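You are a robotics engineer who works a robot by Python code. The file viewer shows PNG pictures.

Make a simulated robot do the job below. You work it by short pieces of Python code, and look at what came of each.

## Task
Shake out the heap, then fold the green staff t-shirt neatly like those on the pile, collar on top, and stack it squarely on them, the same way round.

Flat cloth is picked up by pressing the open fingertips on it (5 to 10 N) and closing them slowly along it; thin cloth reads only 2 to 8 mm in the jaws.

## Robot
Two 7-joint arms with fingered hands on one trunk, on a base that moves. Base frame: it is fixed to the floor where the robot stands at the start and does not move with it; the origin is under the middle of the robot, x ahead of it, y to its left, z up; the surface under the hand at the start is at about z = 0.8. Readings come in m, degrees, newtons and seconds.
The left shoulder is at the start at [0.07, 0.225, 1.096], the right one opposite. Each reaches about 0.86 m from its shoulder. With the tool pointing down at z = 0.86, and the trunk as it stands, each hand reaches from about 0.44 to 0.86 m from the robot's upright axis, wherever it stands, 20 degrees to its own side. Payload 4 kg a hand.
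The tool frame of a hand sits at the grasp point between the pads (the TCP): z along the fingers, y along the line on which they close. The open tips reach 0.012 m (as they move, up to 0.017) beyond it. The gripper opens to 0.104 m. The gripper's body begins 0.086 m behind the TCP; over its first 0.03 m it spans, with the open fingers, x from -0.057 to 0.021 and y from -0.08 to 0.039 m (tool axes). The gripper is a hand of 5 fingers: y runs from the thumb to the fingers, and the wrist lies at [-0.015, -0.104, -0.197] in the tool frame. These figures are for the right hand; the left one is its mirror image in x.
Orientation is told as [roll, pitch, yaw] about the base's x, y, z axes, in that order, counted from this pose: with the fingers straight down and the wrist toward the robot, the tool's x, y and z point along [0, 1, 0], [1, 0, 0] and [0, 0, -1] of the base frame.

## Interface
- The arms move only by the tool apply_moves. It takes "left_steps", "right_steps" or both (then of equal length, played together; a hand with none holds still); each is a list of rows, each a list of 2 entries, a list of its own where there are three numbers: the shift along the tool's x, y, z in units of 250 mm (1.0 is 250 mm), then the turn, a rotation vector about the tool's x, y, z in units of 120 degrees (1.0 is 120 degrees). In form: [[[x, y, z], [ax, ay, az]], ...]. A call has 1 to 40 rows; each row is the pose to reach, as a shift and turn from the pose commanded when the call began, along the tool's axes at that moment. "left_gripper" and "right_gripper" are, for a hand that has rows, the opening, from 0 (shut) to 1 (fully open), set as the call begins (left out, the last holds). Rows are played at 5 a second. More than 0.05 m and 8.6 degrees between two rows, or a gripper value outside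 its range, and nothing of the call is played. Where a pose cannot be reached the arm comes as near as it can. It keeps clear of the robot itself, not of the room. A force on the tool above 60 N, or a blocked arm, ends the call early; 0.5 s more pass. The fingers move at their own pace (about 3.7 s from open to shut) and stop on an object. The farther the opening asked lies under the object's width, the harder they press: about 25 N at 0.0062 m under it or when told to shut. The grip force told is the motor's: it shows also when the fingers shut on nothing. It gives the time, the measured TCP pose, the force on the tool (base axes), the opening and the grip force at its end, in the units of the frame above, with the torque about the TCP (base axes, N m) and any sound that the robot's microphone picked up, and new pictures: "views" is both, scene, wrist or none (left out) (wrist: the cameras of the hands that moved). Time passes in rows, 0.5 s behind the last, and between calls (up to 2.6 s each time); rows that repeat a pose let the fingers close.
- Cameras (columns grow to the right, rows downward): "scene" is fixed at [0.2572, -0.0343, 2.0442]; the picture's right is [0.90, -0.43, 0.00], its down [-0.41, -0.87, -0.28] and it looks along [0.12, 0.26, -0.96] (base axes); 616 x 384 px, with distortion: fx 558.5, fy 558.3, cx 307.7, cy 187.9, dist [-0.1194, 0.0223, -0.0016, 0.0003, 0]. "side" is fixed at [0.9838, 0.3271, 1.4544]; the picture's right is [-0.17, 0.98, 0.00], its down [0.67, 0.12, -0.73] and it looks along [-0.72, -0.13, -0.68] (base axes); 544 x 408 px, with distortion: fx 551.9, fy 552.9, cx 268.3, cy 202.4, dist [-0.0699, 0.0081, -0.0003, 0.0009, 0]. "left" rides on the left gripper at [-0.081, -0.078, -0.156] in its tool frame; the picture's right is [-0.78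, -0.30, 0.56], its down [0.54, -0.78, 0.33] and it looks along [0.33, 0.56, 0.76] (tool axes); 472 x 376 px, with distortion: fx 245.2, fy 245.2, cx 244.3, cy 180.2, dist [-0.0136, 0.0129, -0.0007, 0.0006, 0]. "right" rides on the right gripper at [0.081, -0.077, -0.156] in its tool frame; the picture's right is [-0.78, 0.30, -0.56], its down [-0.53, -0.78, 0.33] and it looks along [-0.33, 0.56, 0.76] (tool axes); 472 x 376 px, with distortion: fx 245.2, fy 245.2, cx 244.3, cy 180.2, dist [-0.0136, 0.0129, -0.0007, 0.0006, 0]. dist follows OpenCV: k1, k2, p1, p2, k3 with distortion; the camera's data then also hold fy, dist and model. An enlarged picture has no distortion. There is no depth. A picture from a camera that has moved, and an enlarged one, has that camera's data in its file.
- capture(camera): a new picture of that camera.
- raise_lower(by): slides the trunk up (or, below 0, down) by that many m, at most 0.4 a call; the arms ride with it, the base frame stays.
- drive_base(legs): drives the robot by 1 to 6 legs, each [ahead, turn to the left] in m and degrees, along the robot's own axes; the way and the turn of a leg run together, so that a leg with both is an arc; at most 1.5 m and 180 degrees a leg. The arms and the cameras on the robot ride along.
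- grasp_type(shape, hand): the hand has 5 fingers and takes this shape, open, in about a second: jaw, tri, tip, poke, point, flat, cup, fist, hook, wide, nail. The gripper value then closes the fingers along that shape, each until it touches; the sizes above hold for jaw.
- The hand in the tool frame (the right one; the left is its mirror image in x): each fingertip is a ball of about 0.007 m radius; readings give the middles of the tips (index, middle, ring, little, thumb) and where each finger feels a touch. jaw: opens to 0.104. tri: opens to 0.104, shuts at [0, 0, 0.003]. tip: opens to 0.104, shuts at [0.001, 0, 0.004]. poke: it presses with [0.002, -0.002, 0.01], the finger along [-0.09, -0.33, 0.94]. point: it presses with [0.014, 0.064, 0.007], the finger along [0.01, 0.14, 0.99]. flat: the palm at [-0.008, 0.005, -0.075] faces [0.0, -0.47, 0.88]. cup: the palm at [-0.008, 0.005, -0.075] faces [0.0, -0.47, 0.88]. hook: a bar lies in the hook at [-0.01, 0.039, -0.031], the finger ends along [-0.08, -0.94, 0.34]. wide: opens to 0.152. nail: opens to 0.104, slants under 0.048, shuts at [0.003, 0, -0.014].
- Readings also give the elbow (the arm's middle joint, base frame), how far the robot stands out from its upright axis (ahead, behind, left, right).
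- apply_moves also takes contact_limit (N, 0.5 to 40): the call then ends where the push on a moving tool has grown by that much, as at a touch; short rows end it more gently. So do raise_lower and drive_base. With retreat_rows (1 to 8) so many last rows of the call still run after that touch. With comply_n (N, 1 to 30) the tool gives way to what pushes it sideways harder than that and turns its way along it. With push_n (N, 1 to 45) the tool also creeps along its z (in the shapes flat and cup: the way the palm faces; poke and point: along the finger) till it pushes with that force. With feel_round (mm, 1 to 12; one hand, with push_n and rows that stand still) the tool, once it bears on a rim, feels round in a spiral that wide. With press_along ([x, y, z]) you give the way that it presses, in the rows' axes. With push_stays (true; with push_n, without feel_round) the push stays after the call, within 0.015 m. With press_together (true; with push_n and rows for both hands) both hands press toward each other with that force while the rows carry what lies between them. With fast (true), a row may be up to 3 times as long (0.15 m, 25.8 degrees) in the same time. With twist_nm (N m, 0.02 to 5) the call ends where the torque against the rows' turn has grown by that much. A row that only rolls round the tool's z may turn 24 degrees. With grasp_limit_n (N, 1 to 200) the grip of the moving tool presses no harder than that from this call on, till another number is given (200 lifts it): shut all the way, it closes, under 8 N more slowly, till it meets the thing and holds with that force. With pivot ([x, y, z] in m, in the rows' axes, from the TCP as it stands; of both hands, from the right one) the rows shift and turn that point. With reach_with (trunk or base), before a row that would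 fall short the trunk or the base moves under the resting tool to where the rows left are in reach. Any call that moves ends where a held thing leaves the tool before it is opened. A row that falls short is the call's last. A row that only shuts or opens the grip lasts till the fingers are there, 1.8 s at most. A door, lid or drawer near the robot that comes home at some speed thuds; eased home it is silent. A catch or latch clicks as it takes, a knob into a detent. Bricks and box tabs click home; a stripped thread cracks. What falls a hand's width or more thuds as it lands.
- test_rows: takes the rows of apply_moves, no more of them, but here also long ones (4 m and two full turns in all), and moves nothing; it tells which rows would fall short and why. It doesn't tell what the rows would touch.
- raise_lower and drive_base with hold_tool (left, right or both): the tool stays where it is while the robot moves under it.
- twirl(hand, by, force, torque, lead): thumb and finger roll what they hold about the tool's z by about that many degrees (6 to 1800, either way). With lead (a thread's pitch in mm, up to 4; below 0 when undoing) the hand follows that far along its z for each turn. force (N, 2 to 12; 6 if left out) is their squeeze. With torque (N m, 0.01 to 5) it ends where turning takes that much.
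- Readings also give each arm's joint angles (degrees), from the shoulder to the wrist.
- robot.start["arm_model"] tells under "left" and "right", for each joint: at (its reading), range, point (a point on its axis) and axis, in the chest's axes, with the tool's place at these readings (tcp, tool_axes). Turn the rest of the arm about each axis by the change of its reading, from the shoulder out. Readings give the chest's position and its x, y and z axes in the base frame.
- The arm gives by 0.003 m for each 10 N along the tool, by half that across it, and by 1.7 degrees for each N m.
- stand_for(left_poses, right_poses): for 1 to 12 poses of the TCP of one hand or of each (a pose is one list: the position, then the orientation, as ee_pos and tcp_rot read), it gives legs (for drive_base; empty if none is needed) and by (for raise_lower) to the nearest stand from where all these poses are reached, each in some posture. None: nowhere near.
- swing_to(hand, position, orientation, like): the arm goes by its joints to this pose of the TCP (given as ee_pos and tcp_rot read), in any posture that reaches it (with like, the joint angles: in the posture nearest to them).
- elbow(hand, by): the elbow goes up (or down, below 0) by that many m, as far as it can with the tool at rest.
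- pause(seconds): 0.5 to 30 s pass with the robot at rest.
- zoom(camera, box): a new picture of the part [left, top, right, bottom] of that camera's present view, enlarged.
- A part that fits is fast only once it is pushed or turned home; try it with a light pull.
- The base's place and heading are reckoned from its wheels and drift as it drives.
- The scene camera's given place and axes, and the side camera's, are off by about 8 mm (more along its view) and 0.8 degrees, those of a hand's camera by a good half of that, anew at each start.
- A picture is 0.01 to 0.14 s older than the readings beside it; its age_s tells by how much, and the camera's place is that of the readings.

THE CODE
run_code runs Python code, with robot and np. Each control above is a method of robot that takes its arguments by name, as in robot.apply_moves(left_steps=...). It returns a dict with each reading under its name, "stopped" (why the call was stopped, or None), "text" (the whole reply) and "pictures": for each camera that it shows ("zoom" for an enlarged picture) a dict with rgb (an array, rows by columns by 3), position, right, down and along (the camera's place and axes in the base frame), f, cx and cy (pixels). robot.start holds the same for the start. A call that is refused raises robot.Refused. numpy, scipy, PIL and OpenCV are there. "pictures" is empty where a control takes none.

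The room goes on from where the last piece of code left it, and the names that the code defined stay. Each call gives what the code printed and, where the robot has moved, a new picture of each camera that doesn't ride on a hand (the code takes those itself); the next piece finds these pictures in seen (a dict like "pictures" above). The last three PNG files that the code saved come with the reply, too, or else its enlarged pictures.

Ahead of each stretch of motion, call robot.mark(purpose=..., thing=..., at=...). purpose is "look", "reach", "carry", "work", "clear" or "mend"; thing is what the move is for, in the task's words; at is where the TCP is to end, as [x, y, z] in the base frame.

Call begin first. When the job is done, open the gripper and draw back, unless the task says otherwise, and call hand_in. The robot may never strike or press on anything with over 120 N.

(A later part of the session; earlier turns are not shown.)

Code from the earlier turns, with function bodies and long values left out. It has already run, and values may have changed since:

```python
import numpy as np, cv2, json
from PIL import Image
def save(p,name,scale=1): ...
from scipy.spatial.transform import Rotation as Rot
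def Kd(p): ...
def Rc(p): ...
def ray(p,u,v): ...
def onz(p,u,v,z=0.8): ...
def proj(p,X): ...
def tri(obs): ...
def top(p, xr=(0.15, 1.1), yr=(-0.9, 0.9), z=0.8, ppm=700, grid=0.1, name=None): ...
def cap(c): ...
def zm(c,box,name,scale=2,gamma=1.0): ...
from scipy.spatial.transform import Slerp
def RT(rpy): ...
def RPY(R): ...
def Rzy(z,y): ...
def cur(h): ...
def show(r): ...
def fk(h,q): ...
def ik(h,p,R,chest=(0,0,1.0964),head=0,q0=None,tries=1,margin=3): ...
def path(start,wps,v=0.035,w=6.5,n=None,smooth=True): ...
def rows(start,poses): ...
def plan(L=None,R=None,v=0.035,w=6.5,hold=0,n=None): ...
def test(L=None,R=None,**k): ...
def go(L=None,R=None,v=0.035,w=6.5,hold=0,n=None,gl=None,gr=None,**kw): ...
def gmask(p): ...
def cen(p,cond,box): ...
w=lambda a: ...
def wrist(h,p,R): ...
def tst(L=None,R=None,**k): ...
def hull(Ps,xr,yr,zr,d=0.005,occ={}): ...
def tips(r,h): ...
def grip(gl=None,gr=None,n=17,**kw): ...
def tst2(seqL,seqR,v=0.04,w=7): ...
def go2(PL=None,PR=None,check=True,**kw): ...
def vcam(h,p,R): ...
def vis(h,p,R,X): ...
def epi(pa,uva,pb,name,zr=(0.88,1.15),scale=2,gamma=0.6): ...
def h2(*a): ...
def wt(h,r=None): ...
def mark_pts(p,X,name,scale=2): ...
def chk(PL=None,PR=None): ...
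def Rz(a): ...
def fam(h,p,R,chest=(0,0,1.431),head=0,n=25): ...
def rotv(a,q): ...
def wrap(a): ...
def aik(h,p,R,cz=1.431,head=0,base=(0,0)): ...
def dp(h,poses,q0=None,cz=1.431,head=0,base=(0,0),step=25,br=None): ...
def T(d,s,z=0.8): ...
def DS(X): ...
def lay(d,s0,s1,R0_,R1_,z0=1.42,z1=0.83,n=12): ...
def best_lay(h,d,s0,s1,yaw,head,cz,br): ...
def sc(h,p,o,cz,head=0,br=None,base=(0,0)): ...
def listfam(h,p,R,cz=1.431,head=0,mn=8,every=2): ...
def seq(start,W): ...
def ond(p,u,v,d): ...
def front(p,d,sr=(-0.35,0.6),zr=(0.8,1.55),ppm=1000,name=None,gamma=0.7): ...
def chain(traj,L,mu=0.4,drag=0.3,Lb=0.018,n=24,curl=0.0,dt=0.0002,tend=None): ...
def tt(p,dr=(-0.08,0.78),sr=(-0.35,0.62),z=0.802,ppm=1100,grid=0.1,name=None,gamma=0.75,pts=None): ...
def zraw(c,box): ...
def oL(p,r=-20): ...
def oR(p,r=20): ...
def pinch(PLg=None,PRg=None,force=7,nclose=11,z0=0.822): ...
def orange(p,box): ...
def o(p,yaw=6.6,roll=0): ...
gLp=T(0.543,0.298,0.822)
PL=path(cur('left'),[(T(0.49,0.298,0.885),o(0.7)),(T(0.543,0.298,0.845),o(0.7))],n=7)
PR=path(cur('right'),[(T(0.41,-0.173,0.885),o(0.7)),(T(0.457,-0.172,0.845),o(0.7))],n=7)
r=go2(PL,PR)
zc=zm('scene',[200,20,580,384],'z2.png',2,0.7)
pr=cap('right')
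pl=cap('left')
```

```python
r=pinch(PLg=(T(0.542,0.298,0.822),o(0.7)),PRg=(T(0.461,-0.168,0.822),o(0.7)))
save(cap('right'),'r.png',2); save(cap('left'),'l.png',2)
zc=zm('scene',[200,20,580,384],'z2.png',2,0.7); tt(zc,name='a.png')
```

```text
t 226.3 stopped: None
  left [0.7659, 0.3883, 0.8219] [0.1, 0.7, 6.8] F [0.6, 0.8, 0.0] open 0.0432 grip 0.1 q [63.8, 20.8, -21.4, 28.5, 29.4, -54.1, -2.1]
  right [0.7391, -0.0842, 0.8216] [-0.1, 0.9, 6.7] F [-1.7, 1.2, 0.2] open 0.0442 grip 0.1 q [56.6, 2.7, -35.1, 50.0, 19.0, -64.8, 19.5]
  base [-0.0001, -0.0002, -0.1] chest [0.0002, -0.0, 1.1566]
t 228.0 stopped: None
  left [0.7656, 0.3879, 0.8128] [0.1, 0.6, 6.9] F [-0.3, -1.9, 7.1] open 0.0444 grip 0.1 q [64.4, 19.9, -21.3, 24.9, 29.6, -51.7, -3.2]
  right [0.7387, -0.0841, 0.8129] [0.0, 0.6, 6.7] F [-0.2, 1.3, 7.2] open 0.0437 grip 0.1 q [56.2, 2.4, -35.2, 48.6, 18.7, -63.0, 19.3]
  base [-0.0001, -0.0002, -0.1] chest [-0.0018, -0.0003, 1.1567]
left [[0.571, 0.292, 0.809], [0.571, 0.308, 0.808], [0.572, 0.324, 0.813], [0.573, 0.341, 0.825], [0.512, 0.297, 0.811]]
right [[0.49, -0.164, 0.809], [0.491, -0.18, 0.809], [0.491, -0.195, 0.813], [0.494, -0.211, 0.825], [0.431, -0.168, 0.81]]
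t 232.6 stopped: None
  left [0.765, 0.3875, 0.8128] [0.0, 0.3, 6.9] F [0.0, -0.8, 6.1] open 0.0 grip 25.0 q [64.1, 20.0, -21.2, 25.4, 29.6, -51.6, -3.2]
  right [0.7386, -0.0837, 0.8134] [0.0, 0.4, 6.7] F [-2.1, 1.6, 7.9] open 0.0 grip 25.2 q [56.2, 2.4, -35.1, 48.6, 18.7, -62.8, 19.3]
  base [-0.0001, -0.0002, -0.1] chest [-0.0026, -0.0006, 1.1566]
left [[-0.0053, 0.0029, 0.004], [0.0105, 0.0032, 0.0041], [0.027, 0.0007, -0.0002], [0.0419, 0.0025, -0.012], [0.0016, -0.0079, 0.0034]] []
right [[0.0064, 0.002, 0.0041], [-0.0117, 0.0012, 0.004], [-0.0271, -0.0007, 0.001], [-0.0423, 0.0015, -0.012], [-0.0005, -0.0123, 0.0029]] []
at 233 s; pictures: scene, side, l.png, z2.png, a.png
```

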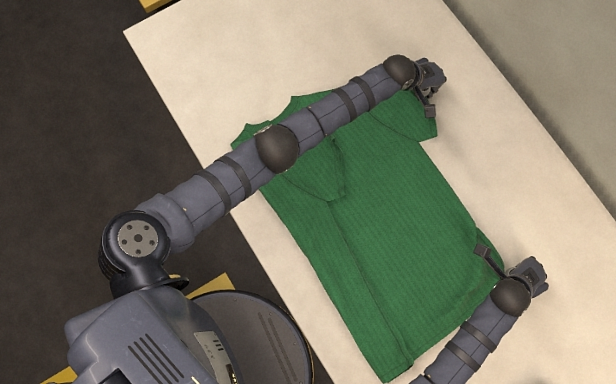

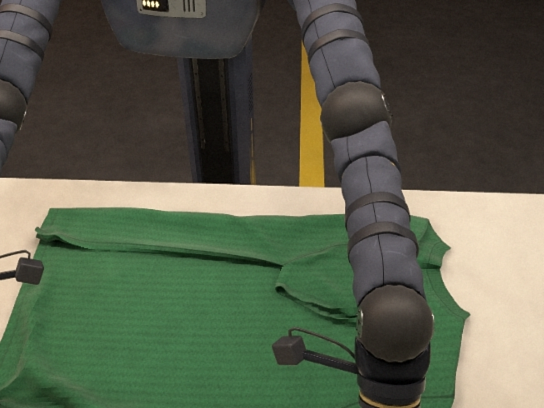

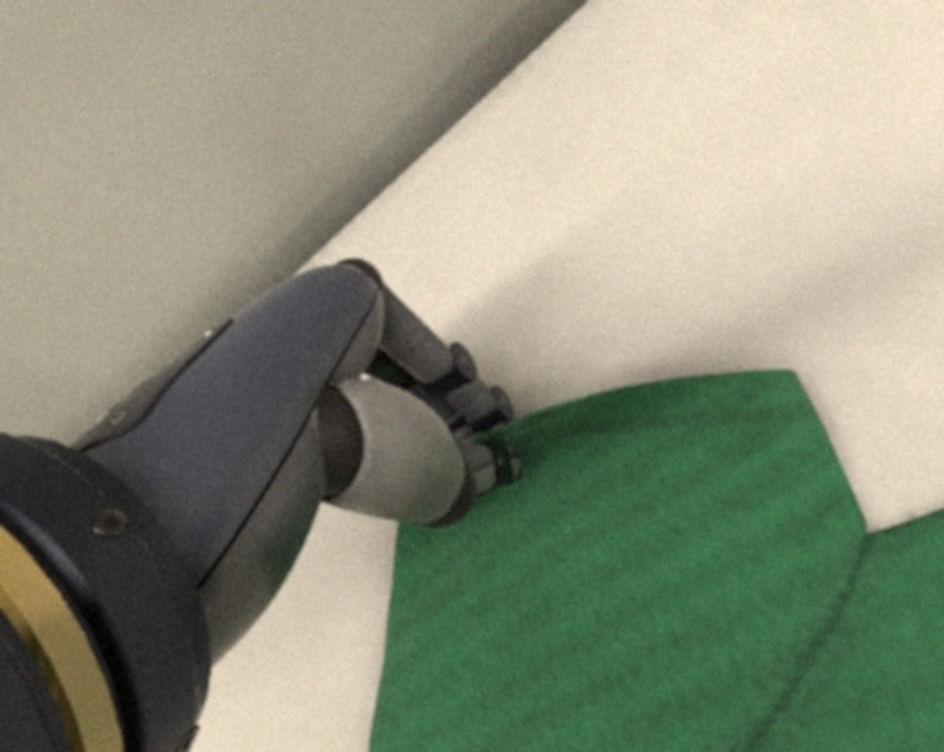

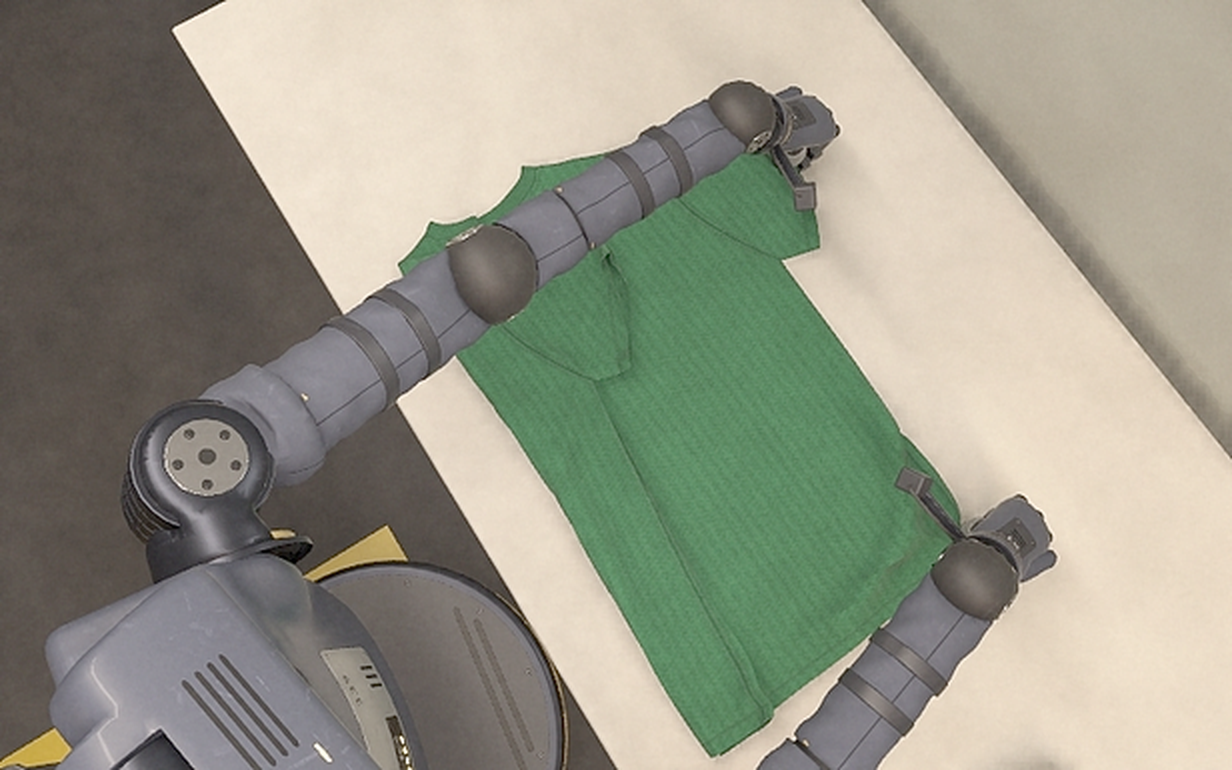

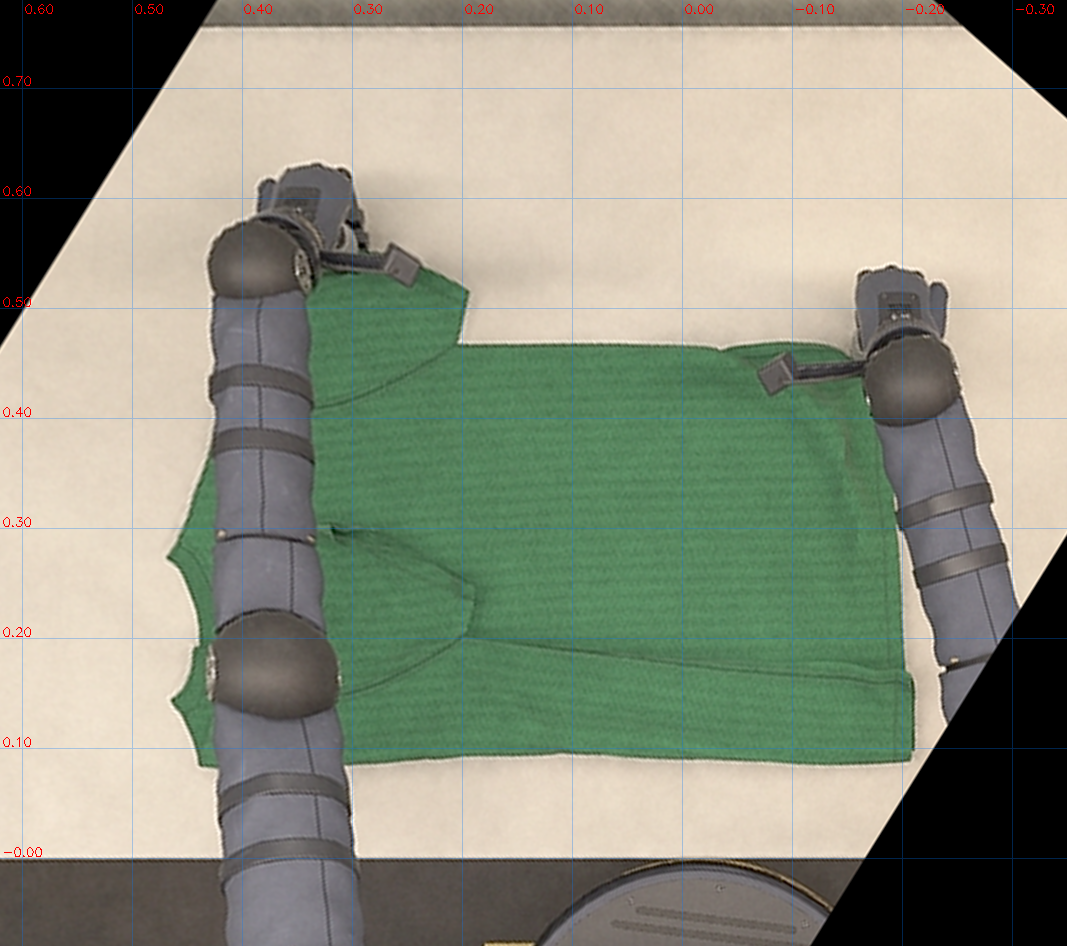

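```python
def arc(p0,p1,H,R_a,R_b,n,k0=0.0):
    out=[]
    sl=Slerp([0,1],Rot.from_matrix(np.array([R_a,R_b])))
    for i in range(1,n+1):
        th=np.pi*i/n; u=(1-np.cos(th))/2
        u=0.75*u+0.25*i/n
        p=p0+(p1-p0)*u; p=p.copy(); p[2]+=H*np.sin(th)*(0.8+0.2*np.sin(th))
        out.append((p,sl(np.clip((u-k0)/(1-k0),0,1)).as_matrix()))
    return out
cL=cur('left');cR=cur('right')
eL=T(0.172,0.288,0.838); eR=T(0.281,-0.176,0.832)
PL=arc(cL[0],eL,0.125,cL[1],o(13),24,0.4); PR=arc(cR[0],eR,0.066,cR[1],o(3),24,0.4)
for (a,_),(b,_) in zip(PL,PR):
    A=DS(a);B=DS(b)
    print(A.round(3),B.round(3),round(np.hypot(A[0]-0.349,A[2]-0.811),3),round(np.hypot(B[0]-0.365,B[2]-0.811),3),round(np.linalg.norm(a-b),3))
print(np.linalg.norm(cL[0]-cR[0]))
print(chk(PL,PR))
print(chk(PL+[(T(0.145,0.286,0.832),o(15))],PR+[(T(0.26,-0.176,0.83),o(3))]))
```

```text
[0.536 0.297 0.827] [ 0.459 -0.168  0.821] 0.188 0.094 0.472
[0.529 0.297 0.841] [ 0.455 -0.168  0.829] 0.183 0.092 0.471
[0.519 0.296 0.856] [ 0.45  -0.169  0.837] 0.176 0.089 0.47
[0.508 0.296 0.871] [ 0.445 -0.169  0.845] 0.17 0.086 0.47
[0.494 0.296 0.886] [ 0.438 -0.169  0.853] 0.163 0.084 0.469
[0.478 0.295 0.9  ] [ 0.43  -0.169  0.861] 0.157 0.082 0.469
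[0.46  0.295 0.913] [ 0.422 -0.17   0.868] 0.151 0.08 0.469
[0.441 0.295 0.925] [ 0.412 -0.17   0.874] 0.147 0.079 0.468
[0.421 0.294 0.935] [ 0.403 -0.171  0.879] 0.143 0.078 0.468
[0.4   0.294 0.942] [ 0.392 -0.171  0.884] 0.141 0.078 0.468
[0.379 0.293 0.948] [ 0.382 -0.172  0.887] 0.14 0.078 0.469
[0.357 0.293 0.95 ] [ 0.371 -0.172  0.889] 0.14 0.078 0.469
[0.335 0.292 0.951] [ 0.36  -0.172  0.889] 0.14 0.078 0.469
[0.313 0.291 0.948] [ 0.35  -0.173  0.888] 0.142 0.079 0.47
[0.292 0.291 0.944] [ 0.34  -0.173  0.886] 0.144 0.079 0.47
[0.272 0.29  0.937] [ 0.33  -0.174  0.883] 0.147 0.08 0.471
[0.253 0.29  0.928] [ 0.321 -0.174  0.878] 0.151 0.08 0.472
[0.236 0.29  0.917] [ 0.312 -0.175  0.873] 0.155 0.081 0.472
[0.22  0.289 0.905] [ 0.304 -0.175  0.867] 0.16 0.082 0.473
[0.206 0.289 0.892] [ 0.298 -0.175  0.86 ] 0.164 0.083 0.474
[0.194 0.289 0.878] [ 0.292 -0.176  0.853] 0.169 0.084 0.475
[0.184 0.288 0.865] [ 0.287 -0.176  0.846] 0.173 0.085 0.476
[0.177 0.288 0.851] [ 0.283 -0.176  0.839] 0.177 0.086 0.476
[0.172 0.288 0.838] [ 0.281 -0.176  0.832] 0.179 0.087 0.477
0.47193936051149626
every row is in reach
every row is in reach
at 233 s; pictures: scene, side
```

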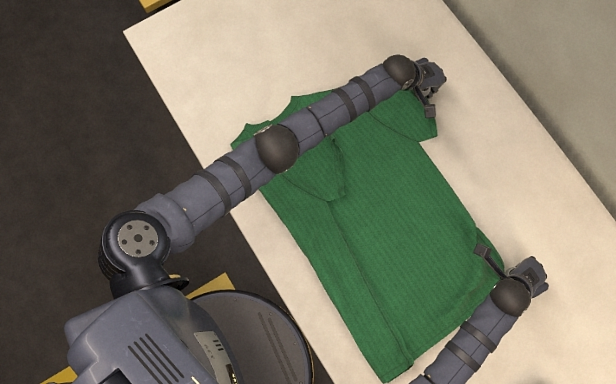

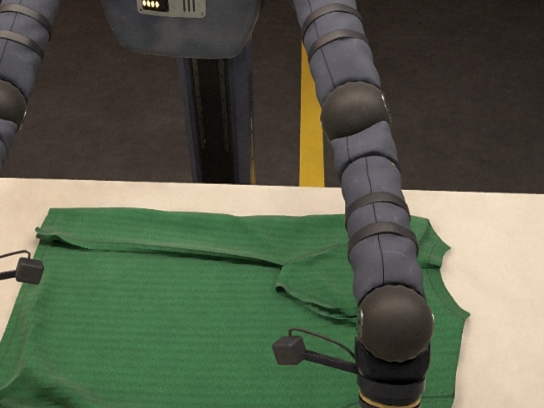

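```python
robot.mark(purpose='work',thing='fold the far side of the green t-shirt in',at=T(0.15,0.287,0.832).tolist())
FL,FR=PL,PR
r=go2(FL[:10],FR[:10])
save(cap('right'),'r.png',2); save(cap('side'),'side.png',2)
zc=zm('scene',[200,20,580,384],'z2.png',2,0.7); tt(zc,name='a.png')
save(cap('right'),'r.png',2); save(cap('left'),'l.png',2)
```

```text
t 235.7 stopped: None
  left [0.6267, 0.3687, 0.9361] [0.1, 0.7, 6.9] F [2.2, 0.3, 0.0] open 0.0 grip 25.2 q [42.2, 37.1, -13.5, 91.2, 33.4, -89.7, 16.9]
  right [0.6709, -0.0949, 0.8779] [-0.1, 0.7, 6.7] F [-0.3, 0.5, -1.8] open 0.0 grip 25.2 q [49.9, 11.4, -35.6, 79.6, 20.5, -82.7, 26.0]
  base [-0.0001, -0.0002, -0.1] chest [0.0004, 0.0002, 1.1564]
at 236 s; pictures: scene, side, a.png, r.png, l.png
```

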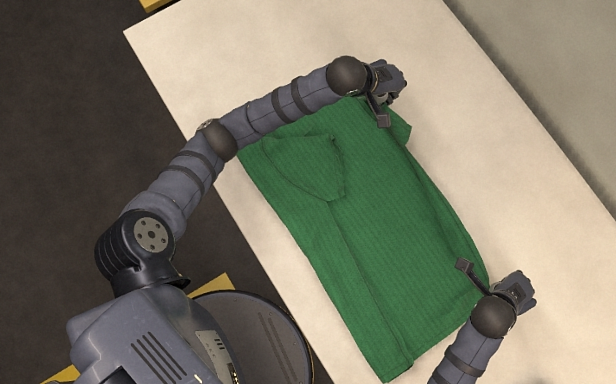

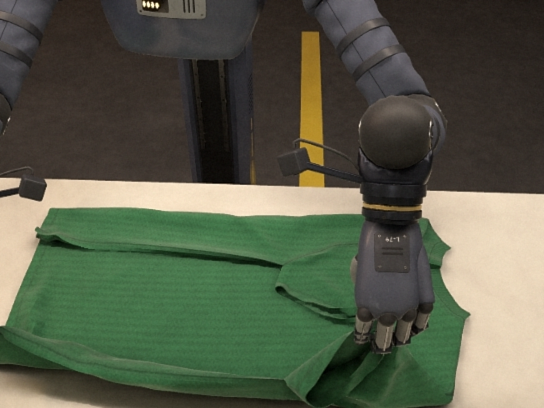

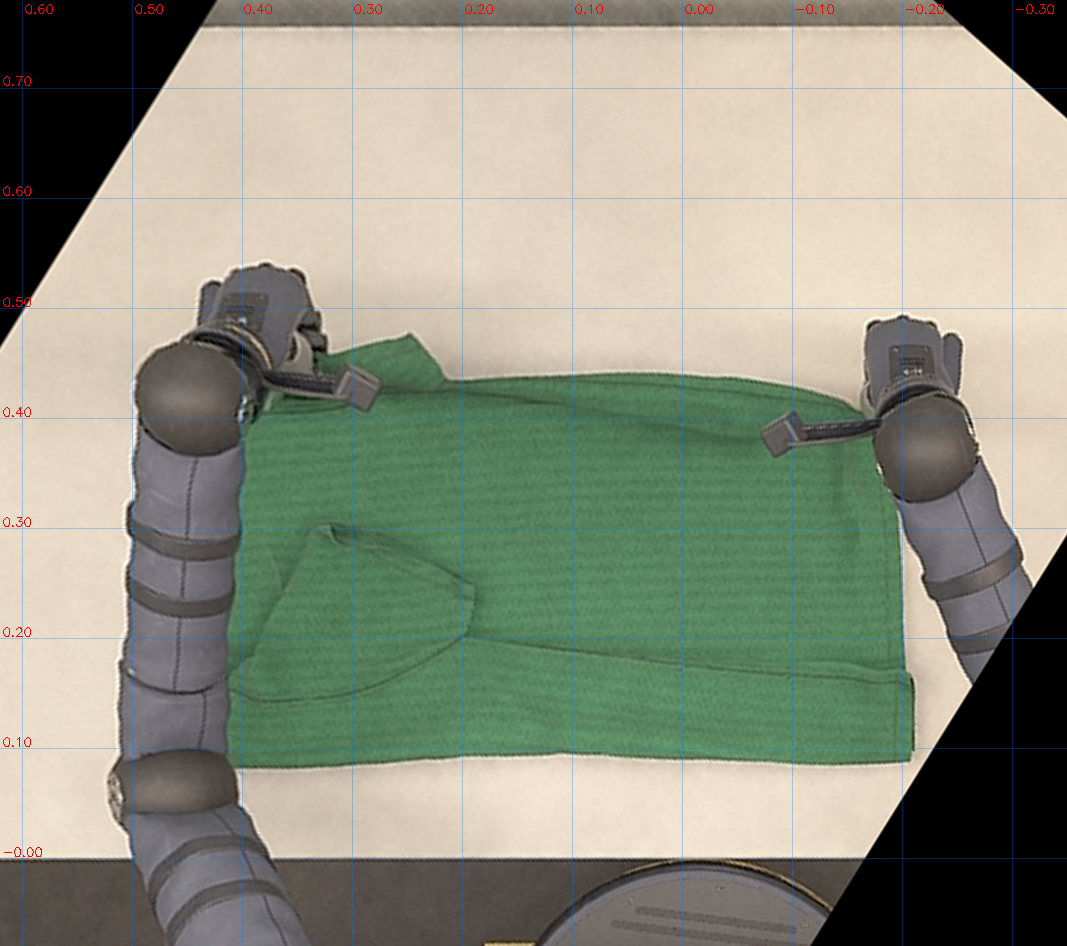

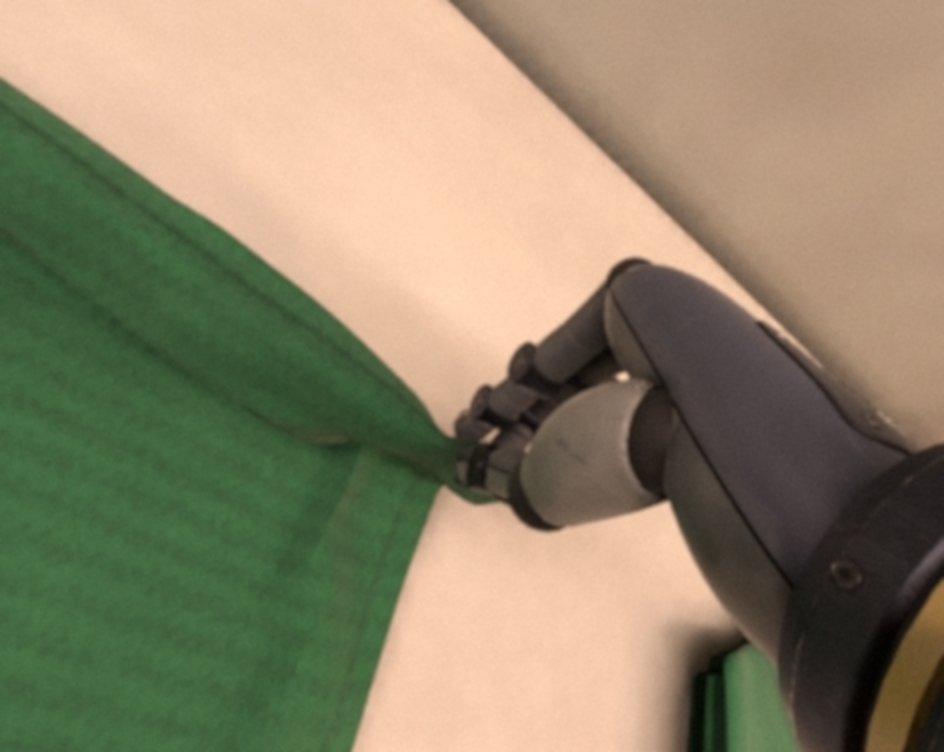

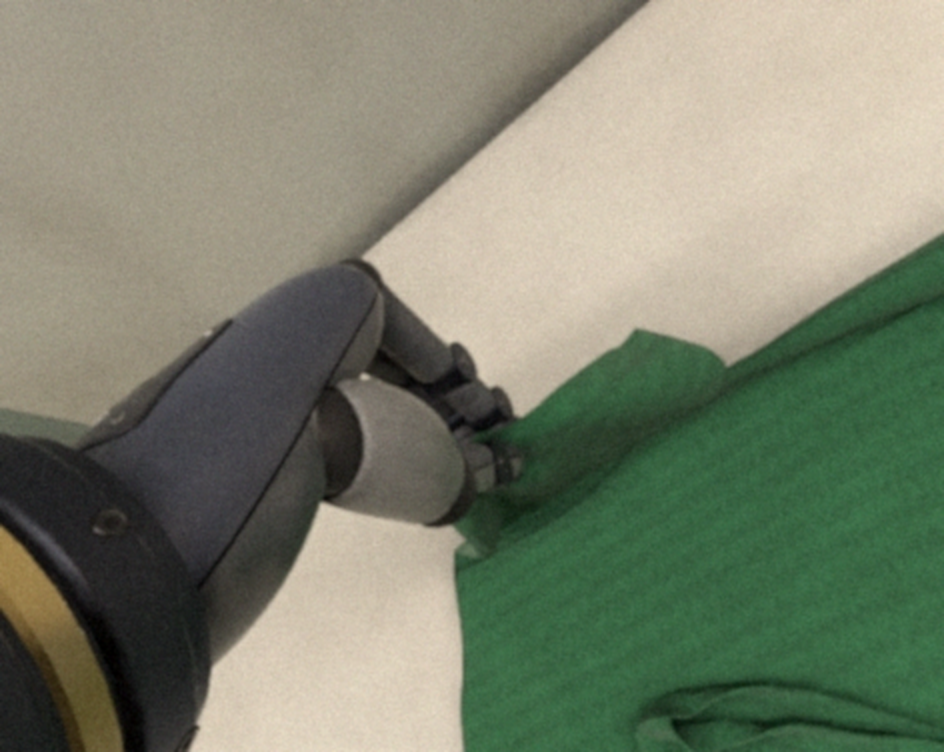

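```python
r=go2(FL[10:],FR[10:])
save(cap('side'),'side.png',2)
zc=zm('scene',[200,20,580,384],'z2.png',2,0.7); tt(zc,name='a.png')
save(cap('side'),'side.png',2); save(cap('right'),'r.png',2)
```

```text
t 239.5 stopped: None
  left [0.3978, 0.3364, 0.8387] [0.1, 12.8, 6.6] F [0.5, 1.2, 1.8] open 0.0 grip 24.5 q [-2.5, 52.9, 0.0, 129.3, 43.1, -91.1, 36.2]
  right [0.5608, -0.1115, 0.8317] [0.4, 2.7, 6.6] F [-0.4, 2.0, 0.0] open 0.0 grip 25.0 q [33.4, 19.6, -35.5, 104.1, 18.6, -89.3, 32.5]
  base [-0.0001, -0.0002, -0.1] chest [0.0001, 0.0001, 1.1561]
at 240 s; pictures: scene, side, a.png, side.png, r.png
```

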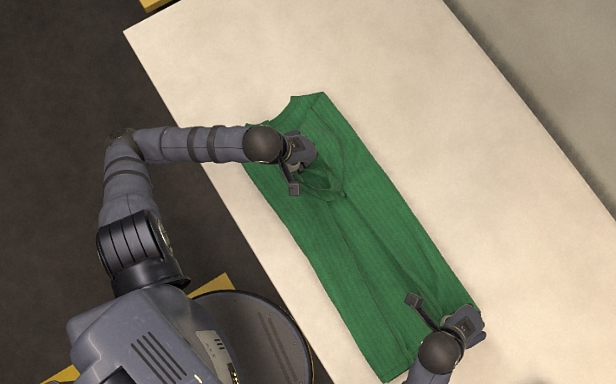

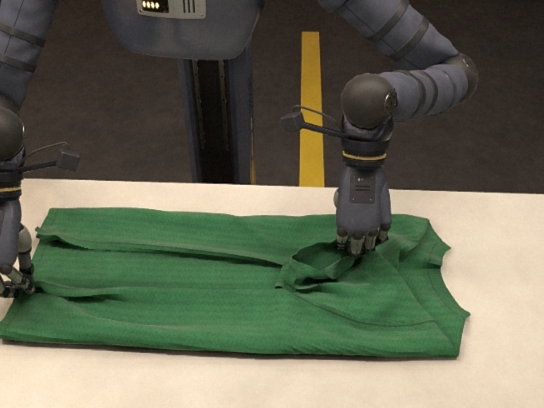

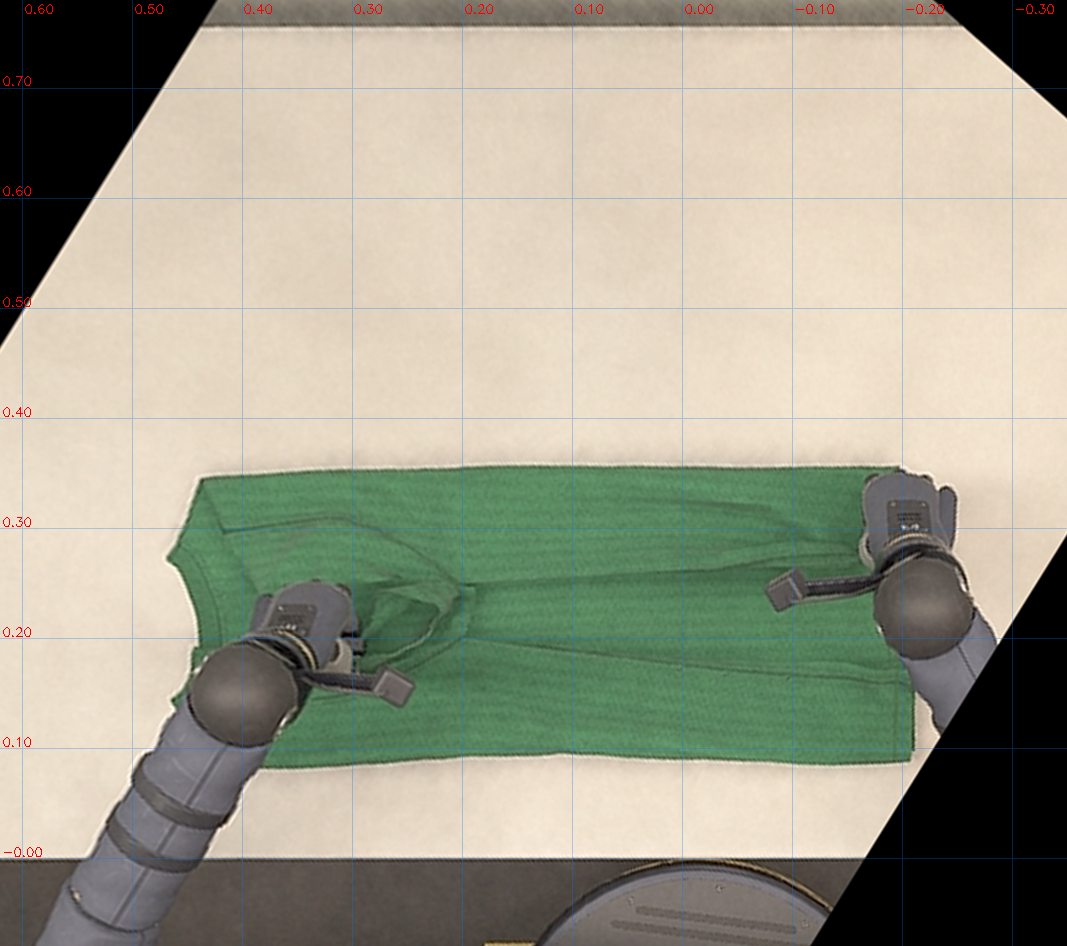

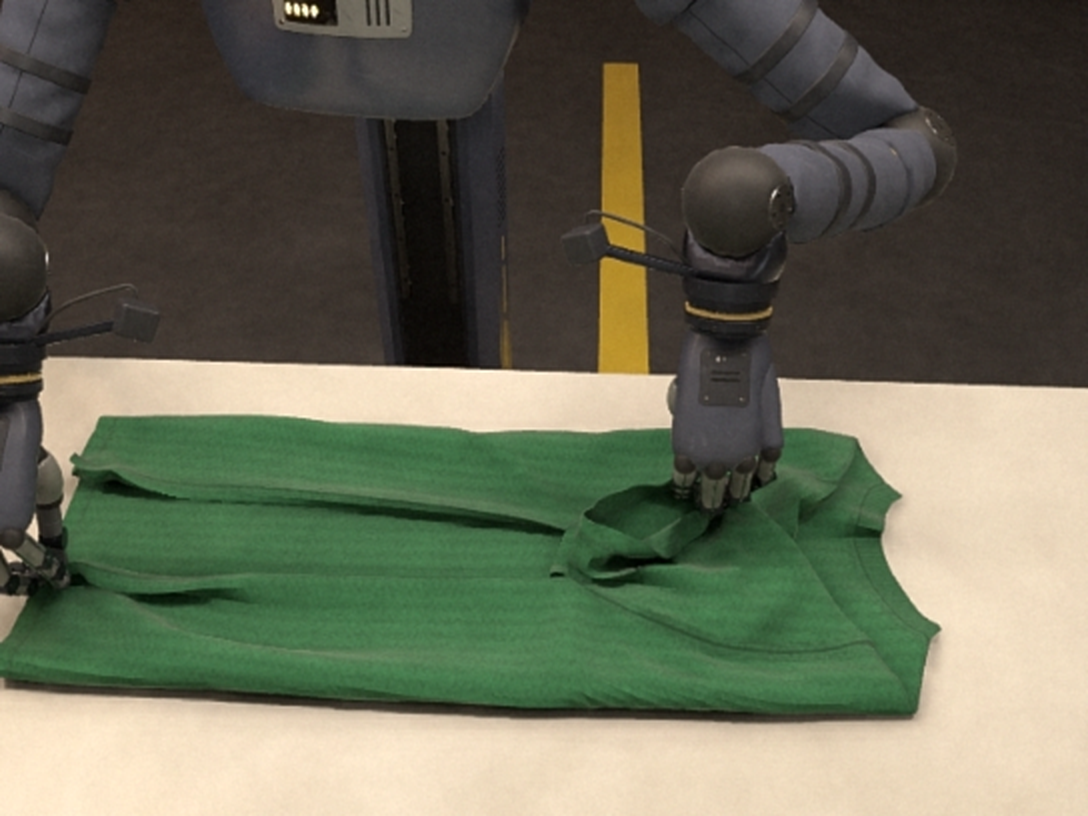

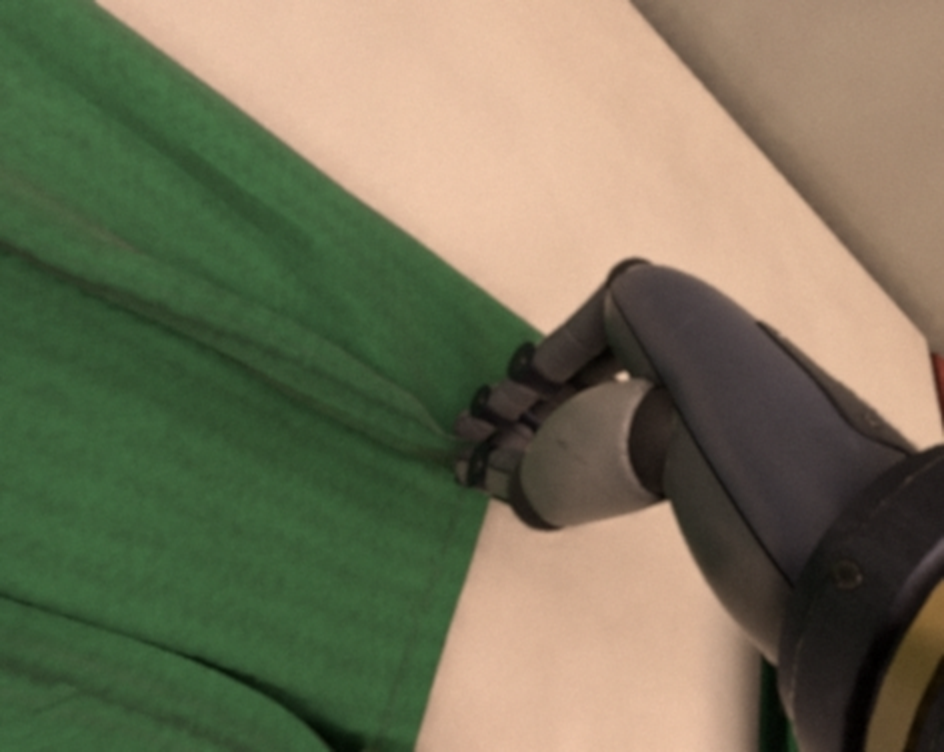

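```python
save(cap('left'),'l.png',2)
zs=zm('side',[255,205,425,325],'z3.png',2,0.7)
zs2=zm('scene',[270,130,370,220],'z4.png',2,0.7)
```

```text
at 240 s; pictures: l.png, z3.png, z4.png
```

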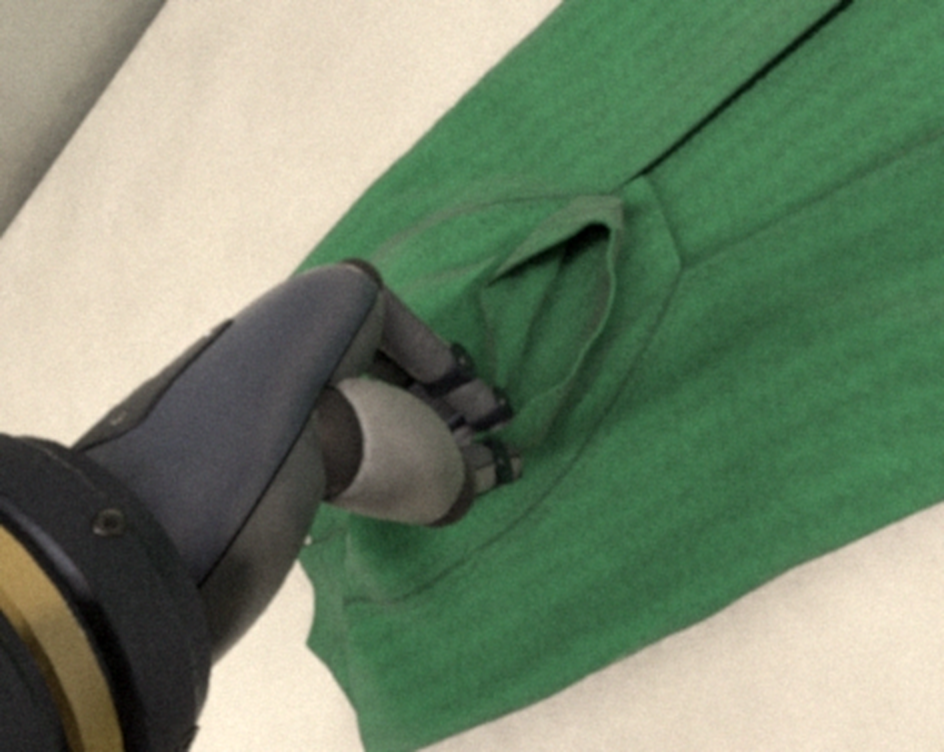

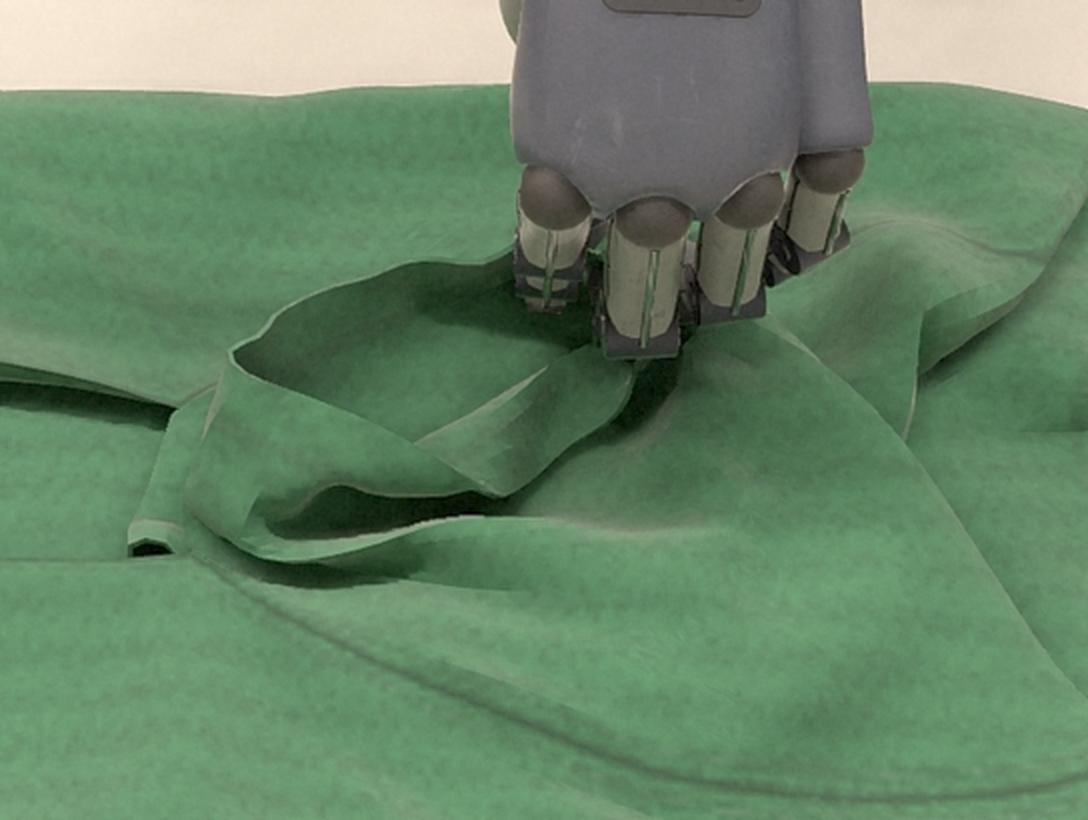

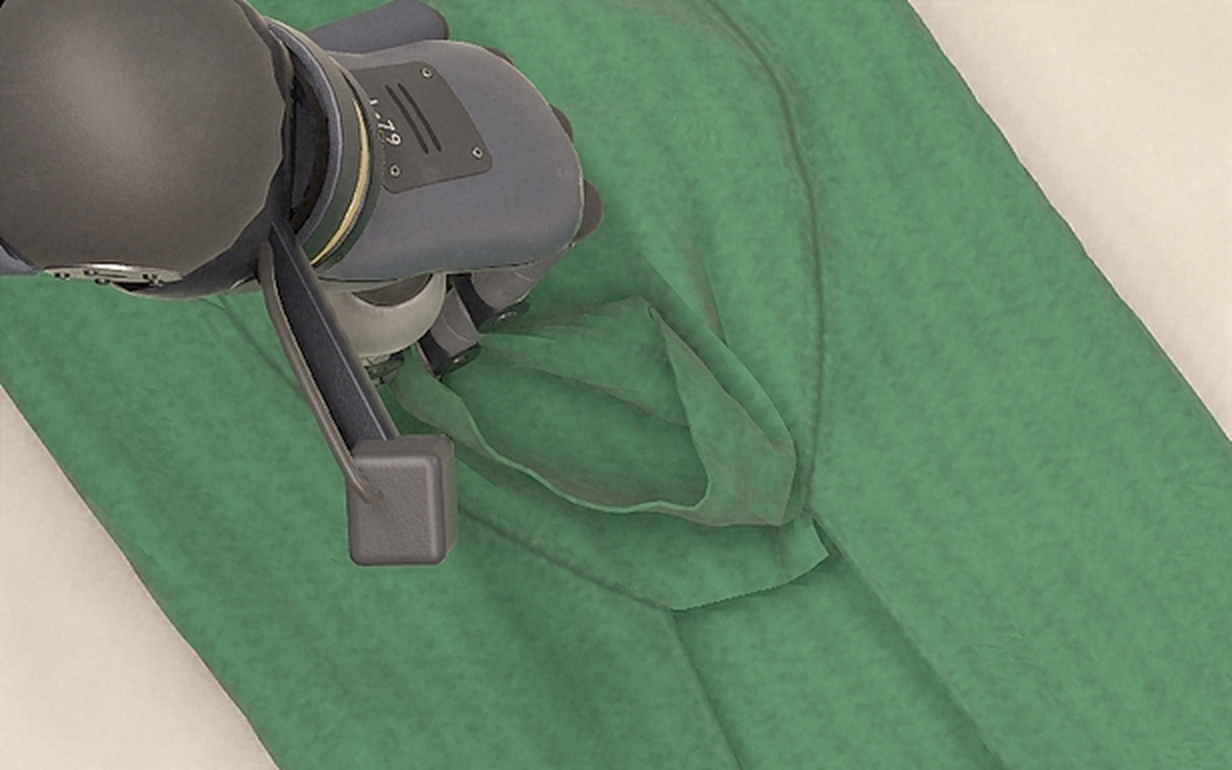

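```python
PL=path(cur('left'),[(T(0.153,0.298,0.835),o(14))],n=4)
PR=path(cur('right'),[(T(0.274,-0.180,0.828),o(2))],n=4)
r=go2(PL,PR)
zc=zm('scene',[200,20,580,384],'z2.png',2,0.7); tt(zc,dr=(-0.03,0.5),name='a.png')
save(cap('left'),'l.png',2)
zs=zm('side',[255,205,425,325],'z3.png',2,0.7)
```

```text
t 241.4 stopped: None
  left [0.3793, 0.3441, 0.8347] [-0.2, 14.1, 6.5] F [2.0, -0.6, -0.3] open 0.0 grip 25.3 q [-8.4, 53.9, 4.7, 130.7, 45.0, -90.1, 35.5]
  right [0.5541, -0.117, 0.8279] [-0.2, 1.9, 6.6] F [0.3, 2.5, -0.6] open 0.0 grip 25.2 q [31.8, 20.8, -35.5, 106.1, 17.7, -88.8, 32.8]
  base [-0.0001, -0.0002, -0.1] chest [0.0003, 0.0002, 1.1561]
at 241 s; pictures: scene, side, a.png, l.png, z3.png
```

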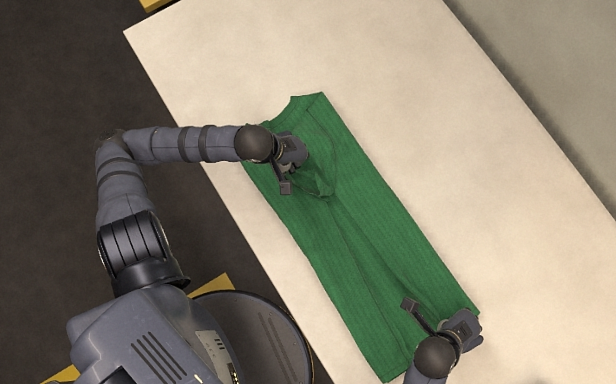

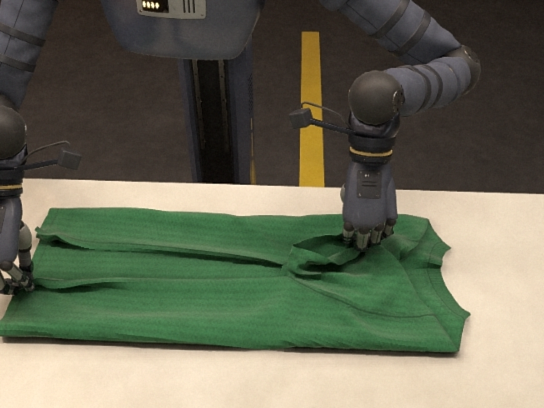

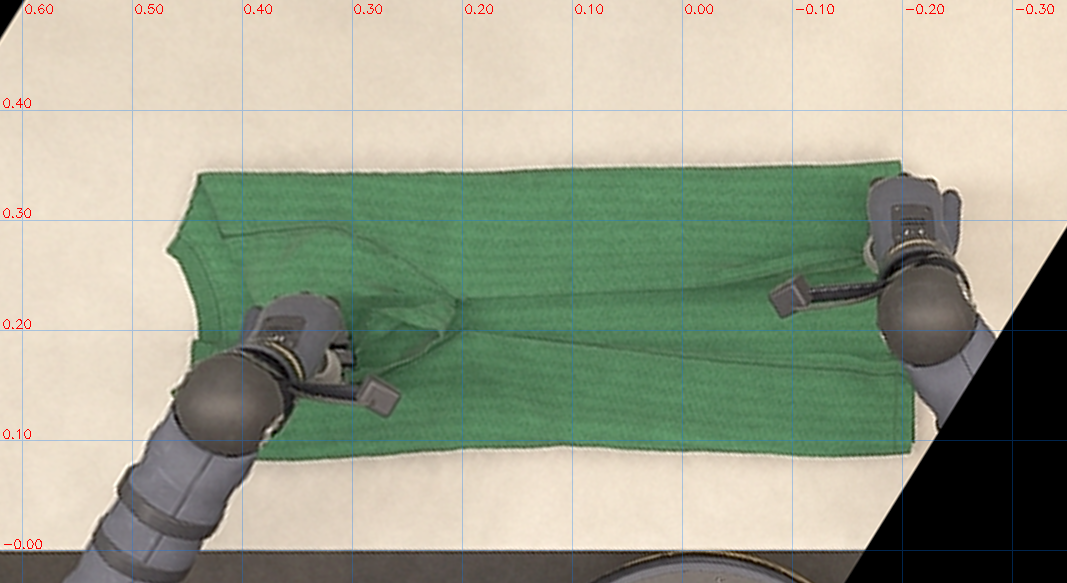

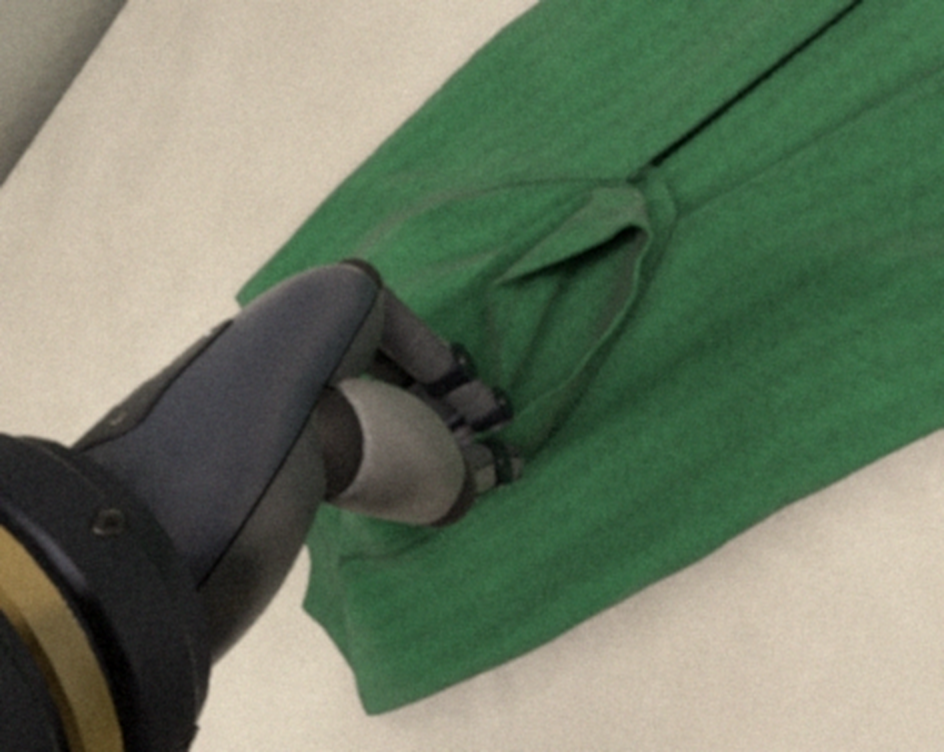

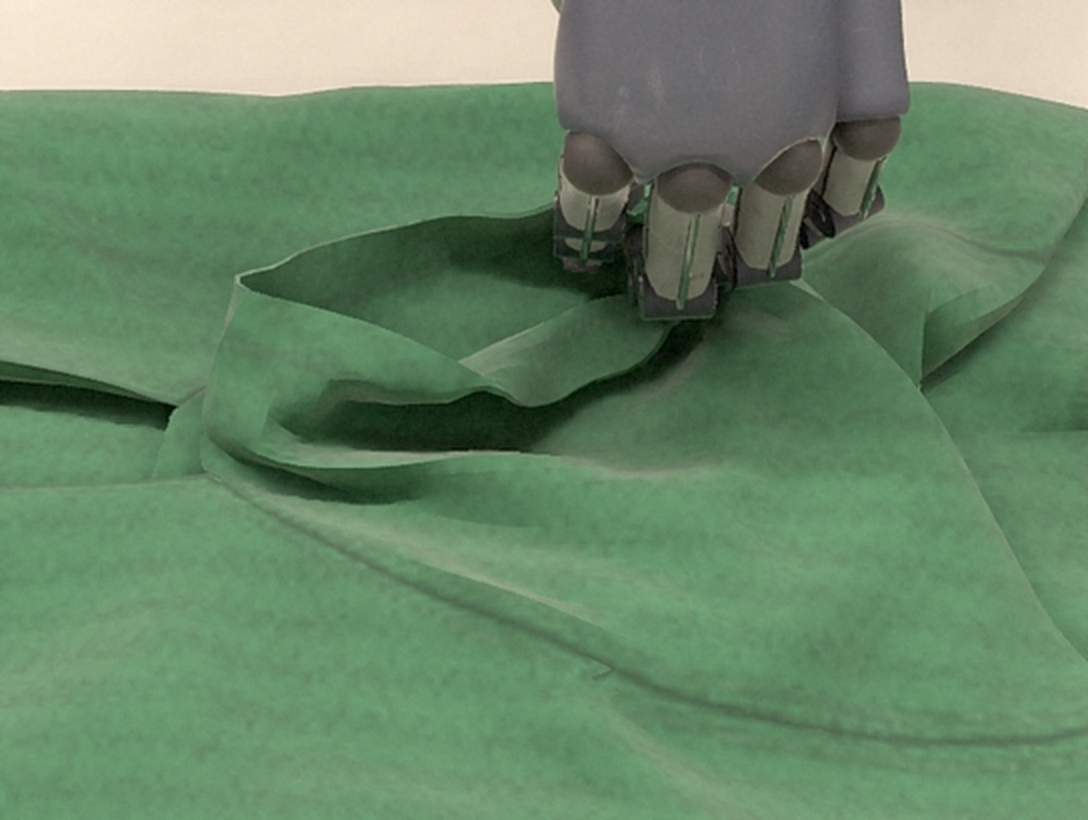

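```python
robot.mark(purpose='clear',thing='green staff t-shirt (far side folded in)',at=T(0.17,0.25,0.90).tolist())
cL=cur('left');cR=cur('right')
PL=[cL]*5+path(cL,[(T(0.150,0.297,0.865),o(15)),(T(0.165,0.285,0.895),o(15,0))],n=5)
PR=[cR]*5+path(cR,[(T(0.272,-0.180,0.86),o(2)),(T(0.255,-0.19,0.89),o(2,0))],n=5)
r=go2(PL,PR,gl=0.42,gr=0.42)
zc=zm('scene',[200,20,580,384],'z2.png',2,0.7); tt(zc,dr=(-0.03,0.5),name='a.png')
save(cap('left'),'l.png',2)
save(cap('side'),'side.png',2)
```

```text
t 244.7 stopped: None
  left [0.3925, 0.3322, 0.8951] [0.2, 15.2, -0.2] F [-0.2, -1.4, 1.0] open 0.0437 grip 0.0 q [6.3, 57.7, 0.8, 131.0, 55.7, -98.3, 33.5]
  right [0.5368, -0.1295, 0.8904] [-0.2, 2.2, -0.3] F [0.0, 0.9, -1.8] open 0.0432 grip 0.1 q [35.7, 20.0, -32.7, 113.7, 17.4, -102.9, 38.2]
  base [-0.0001, -0.0002, -0.1] chest [0.0003, 0.0001, 1.1561]
at 245 s; pictures: scene, side, a.png, l.png, side.png
```

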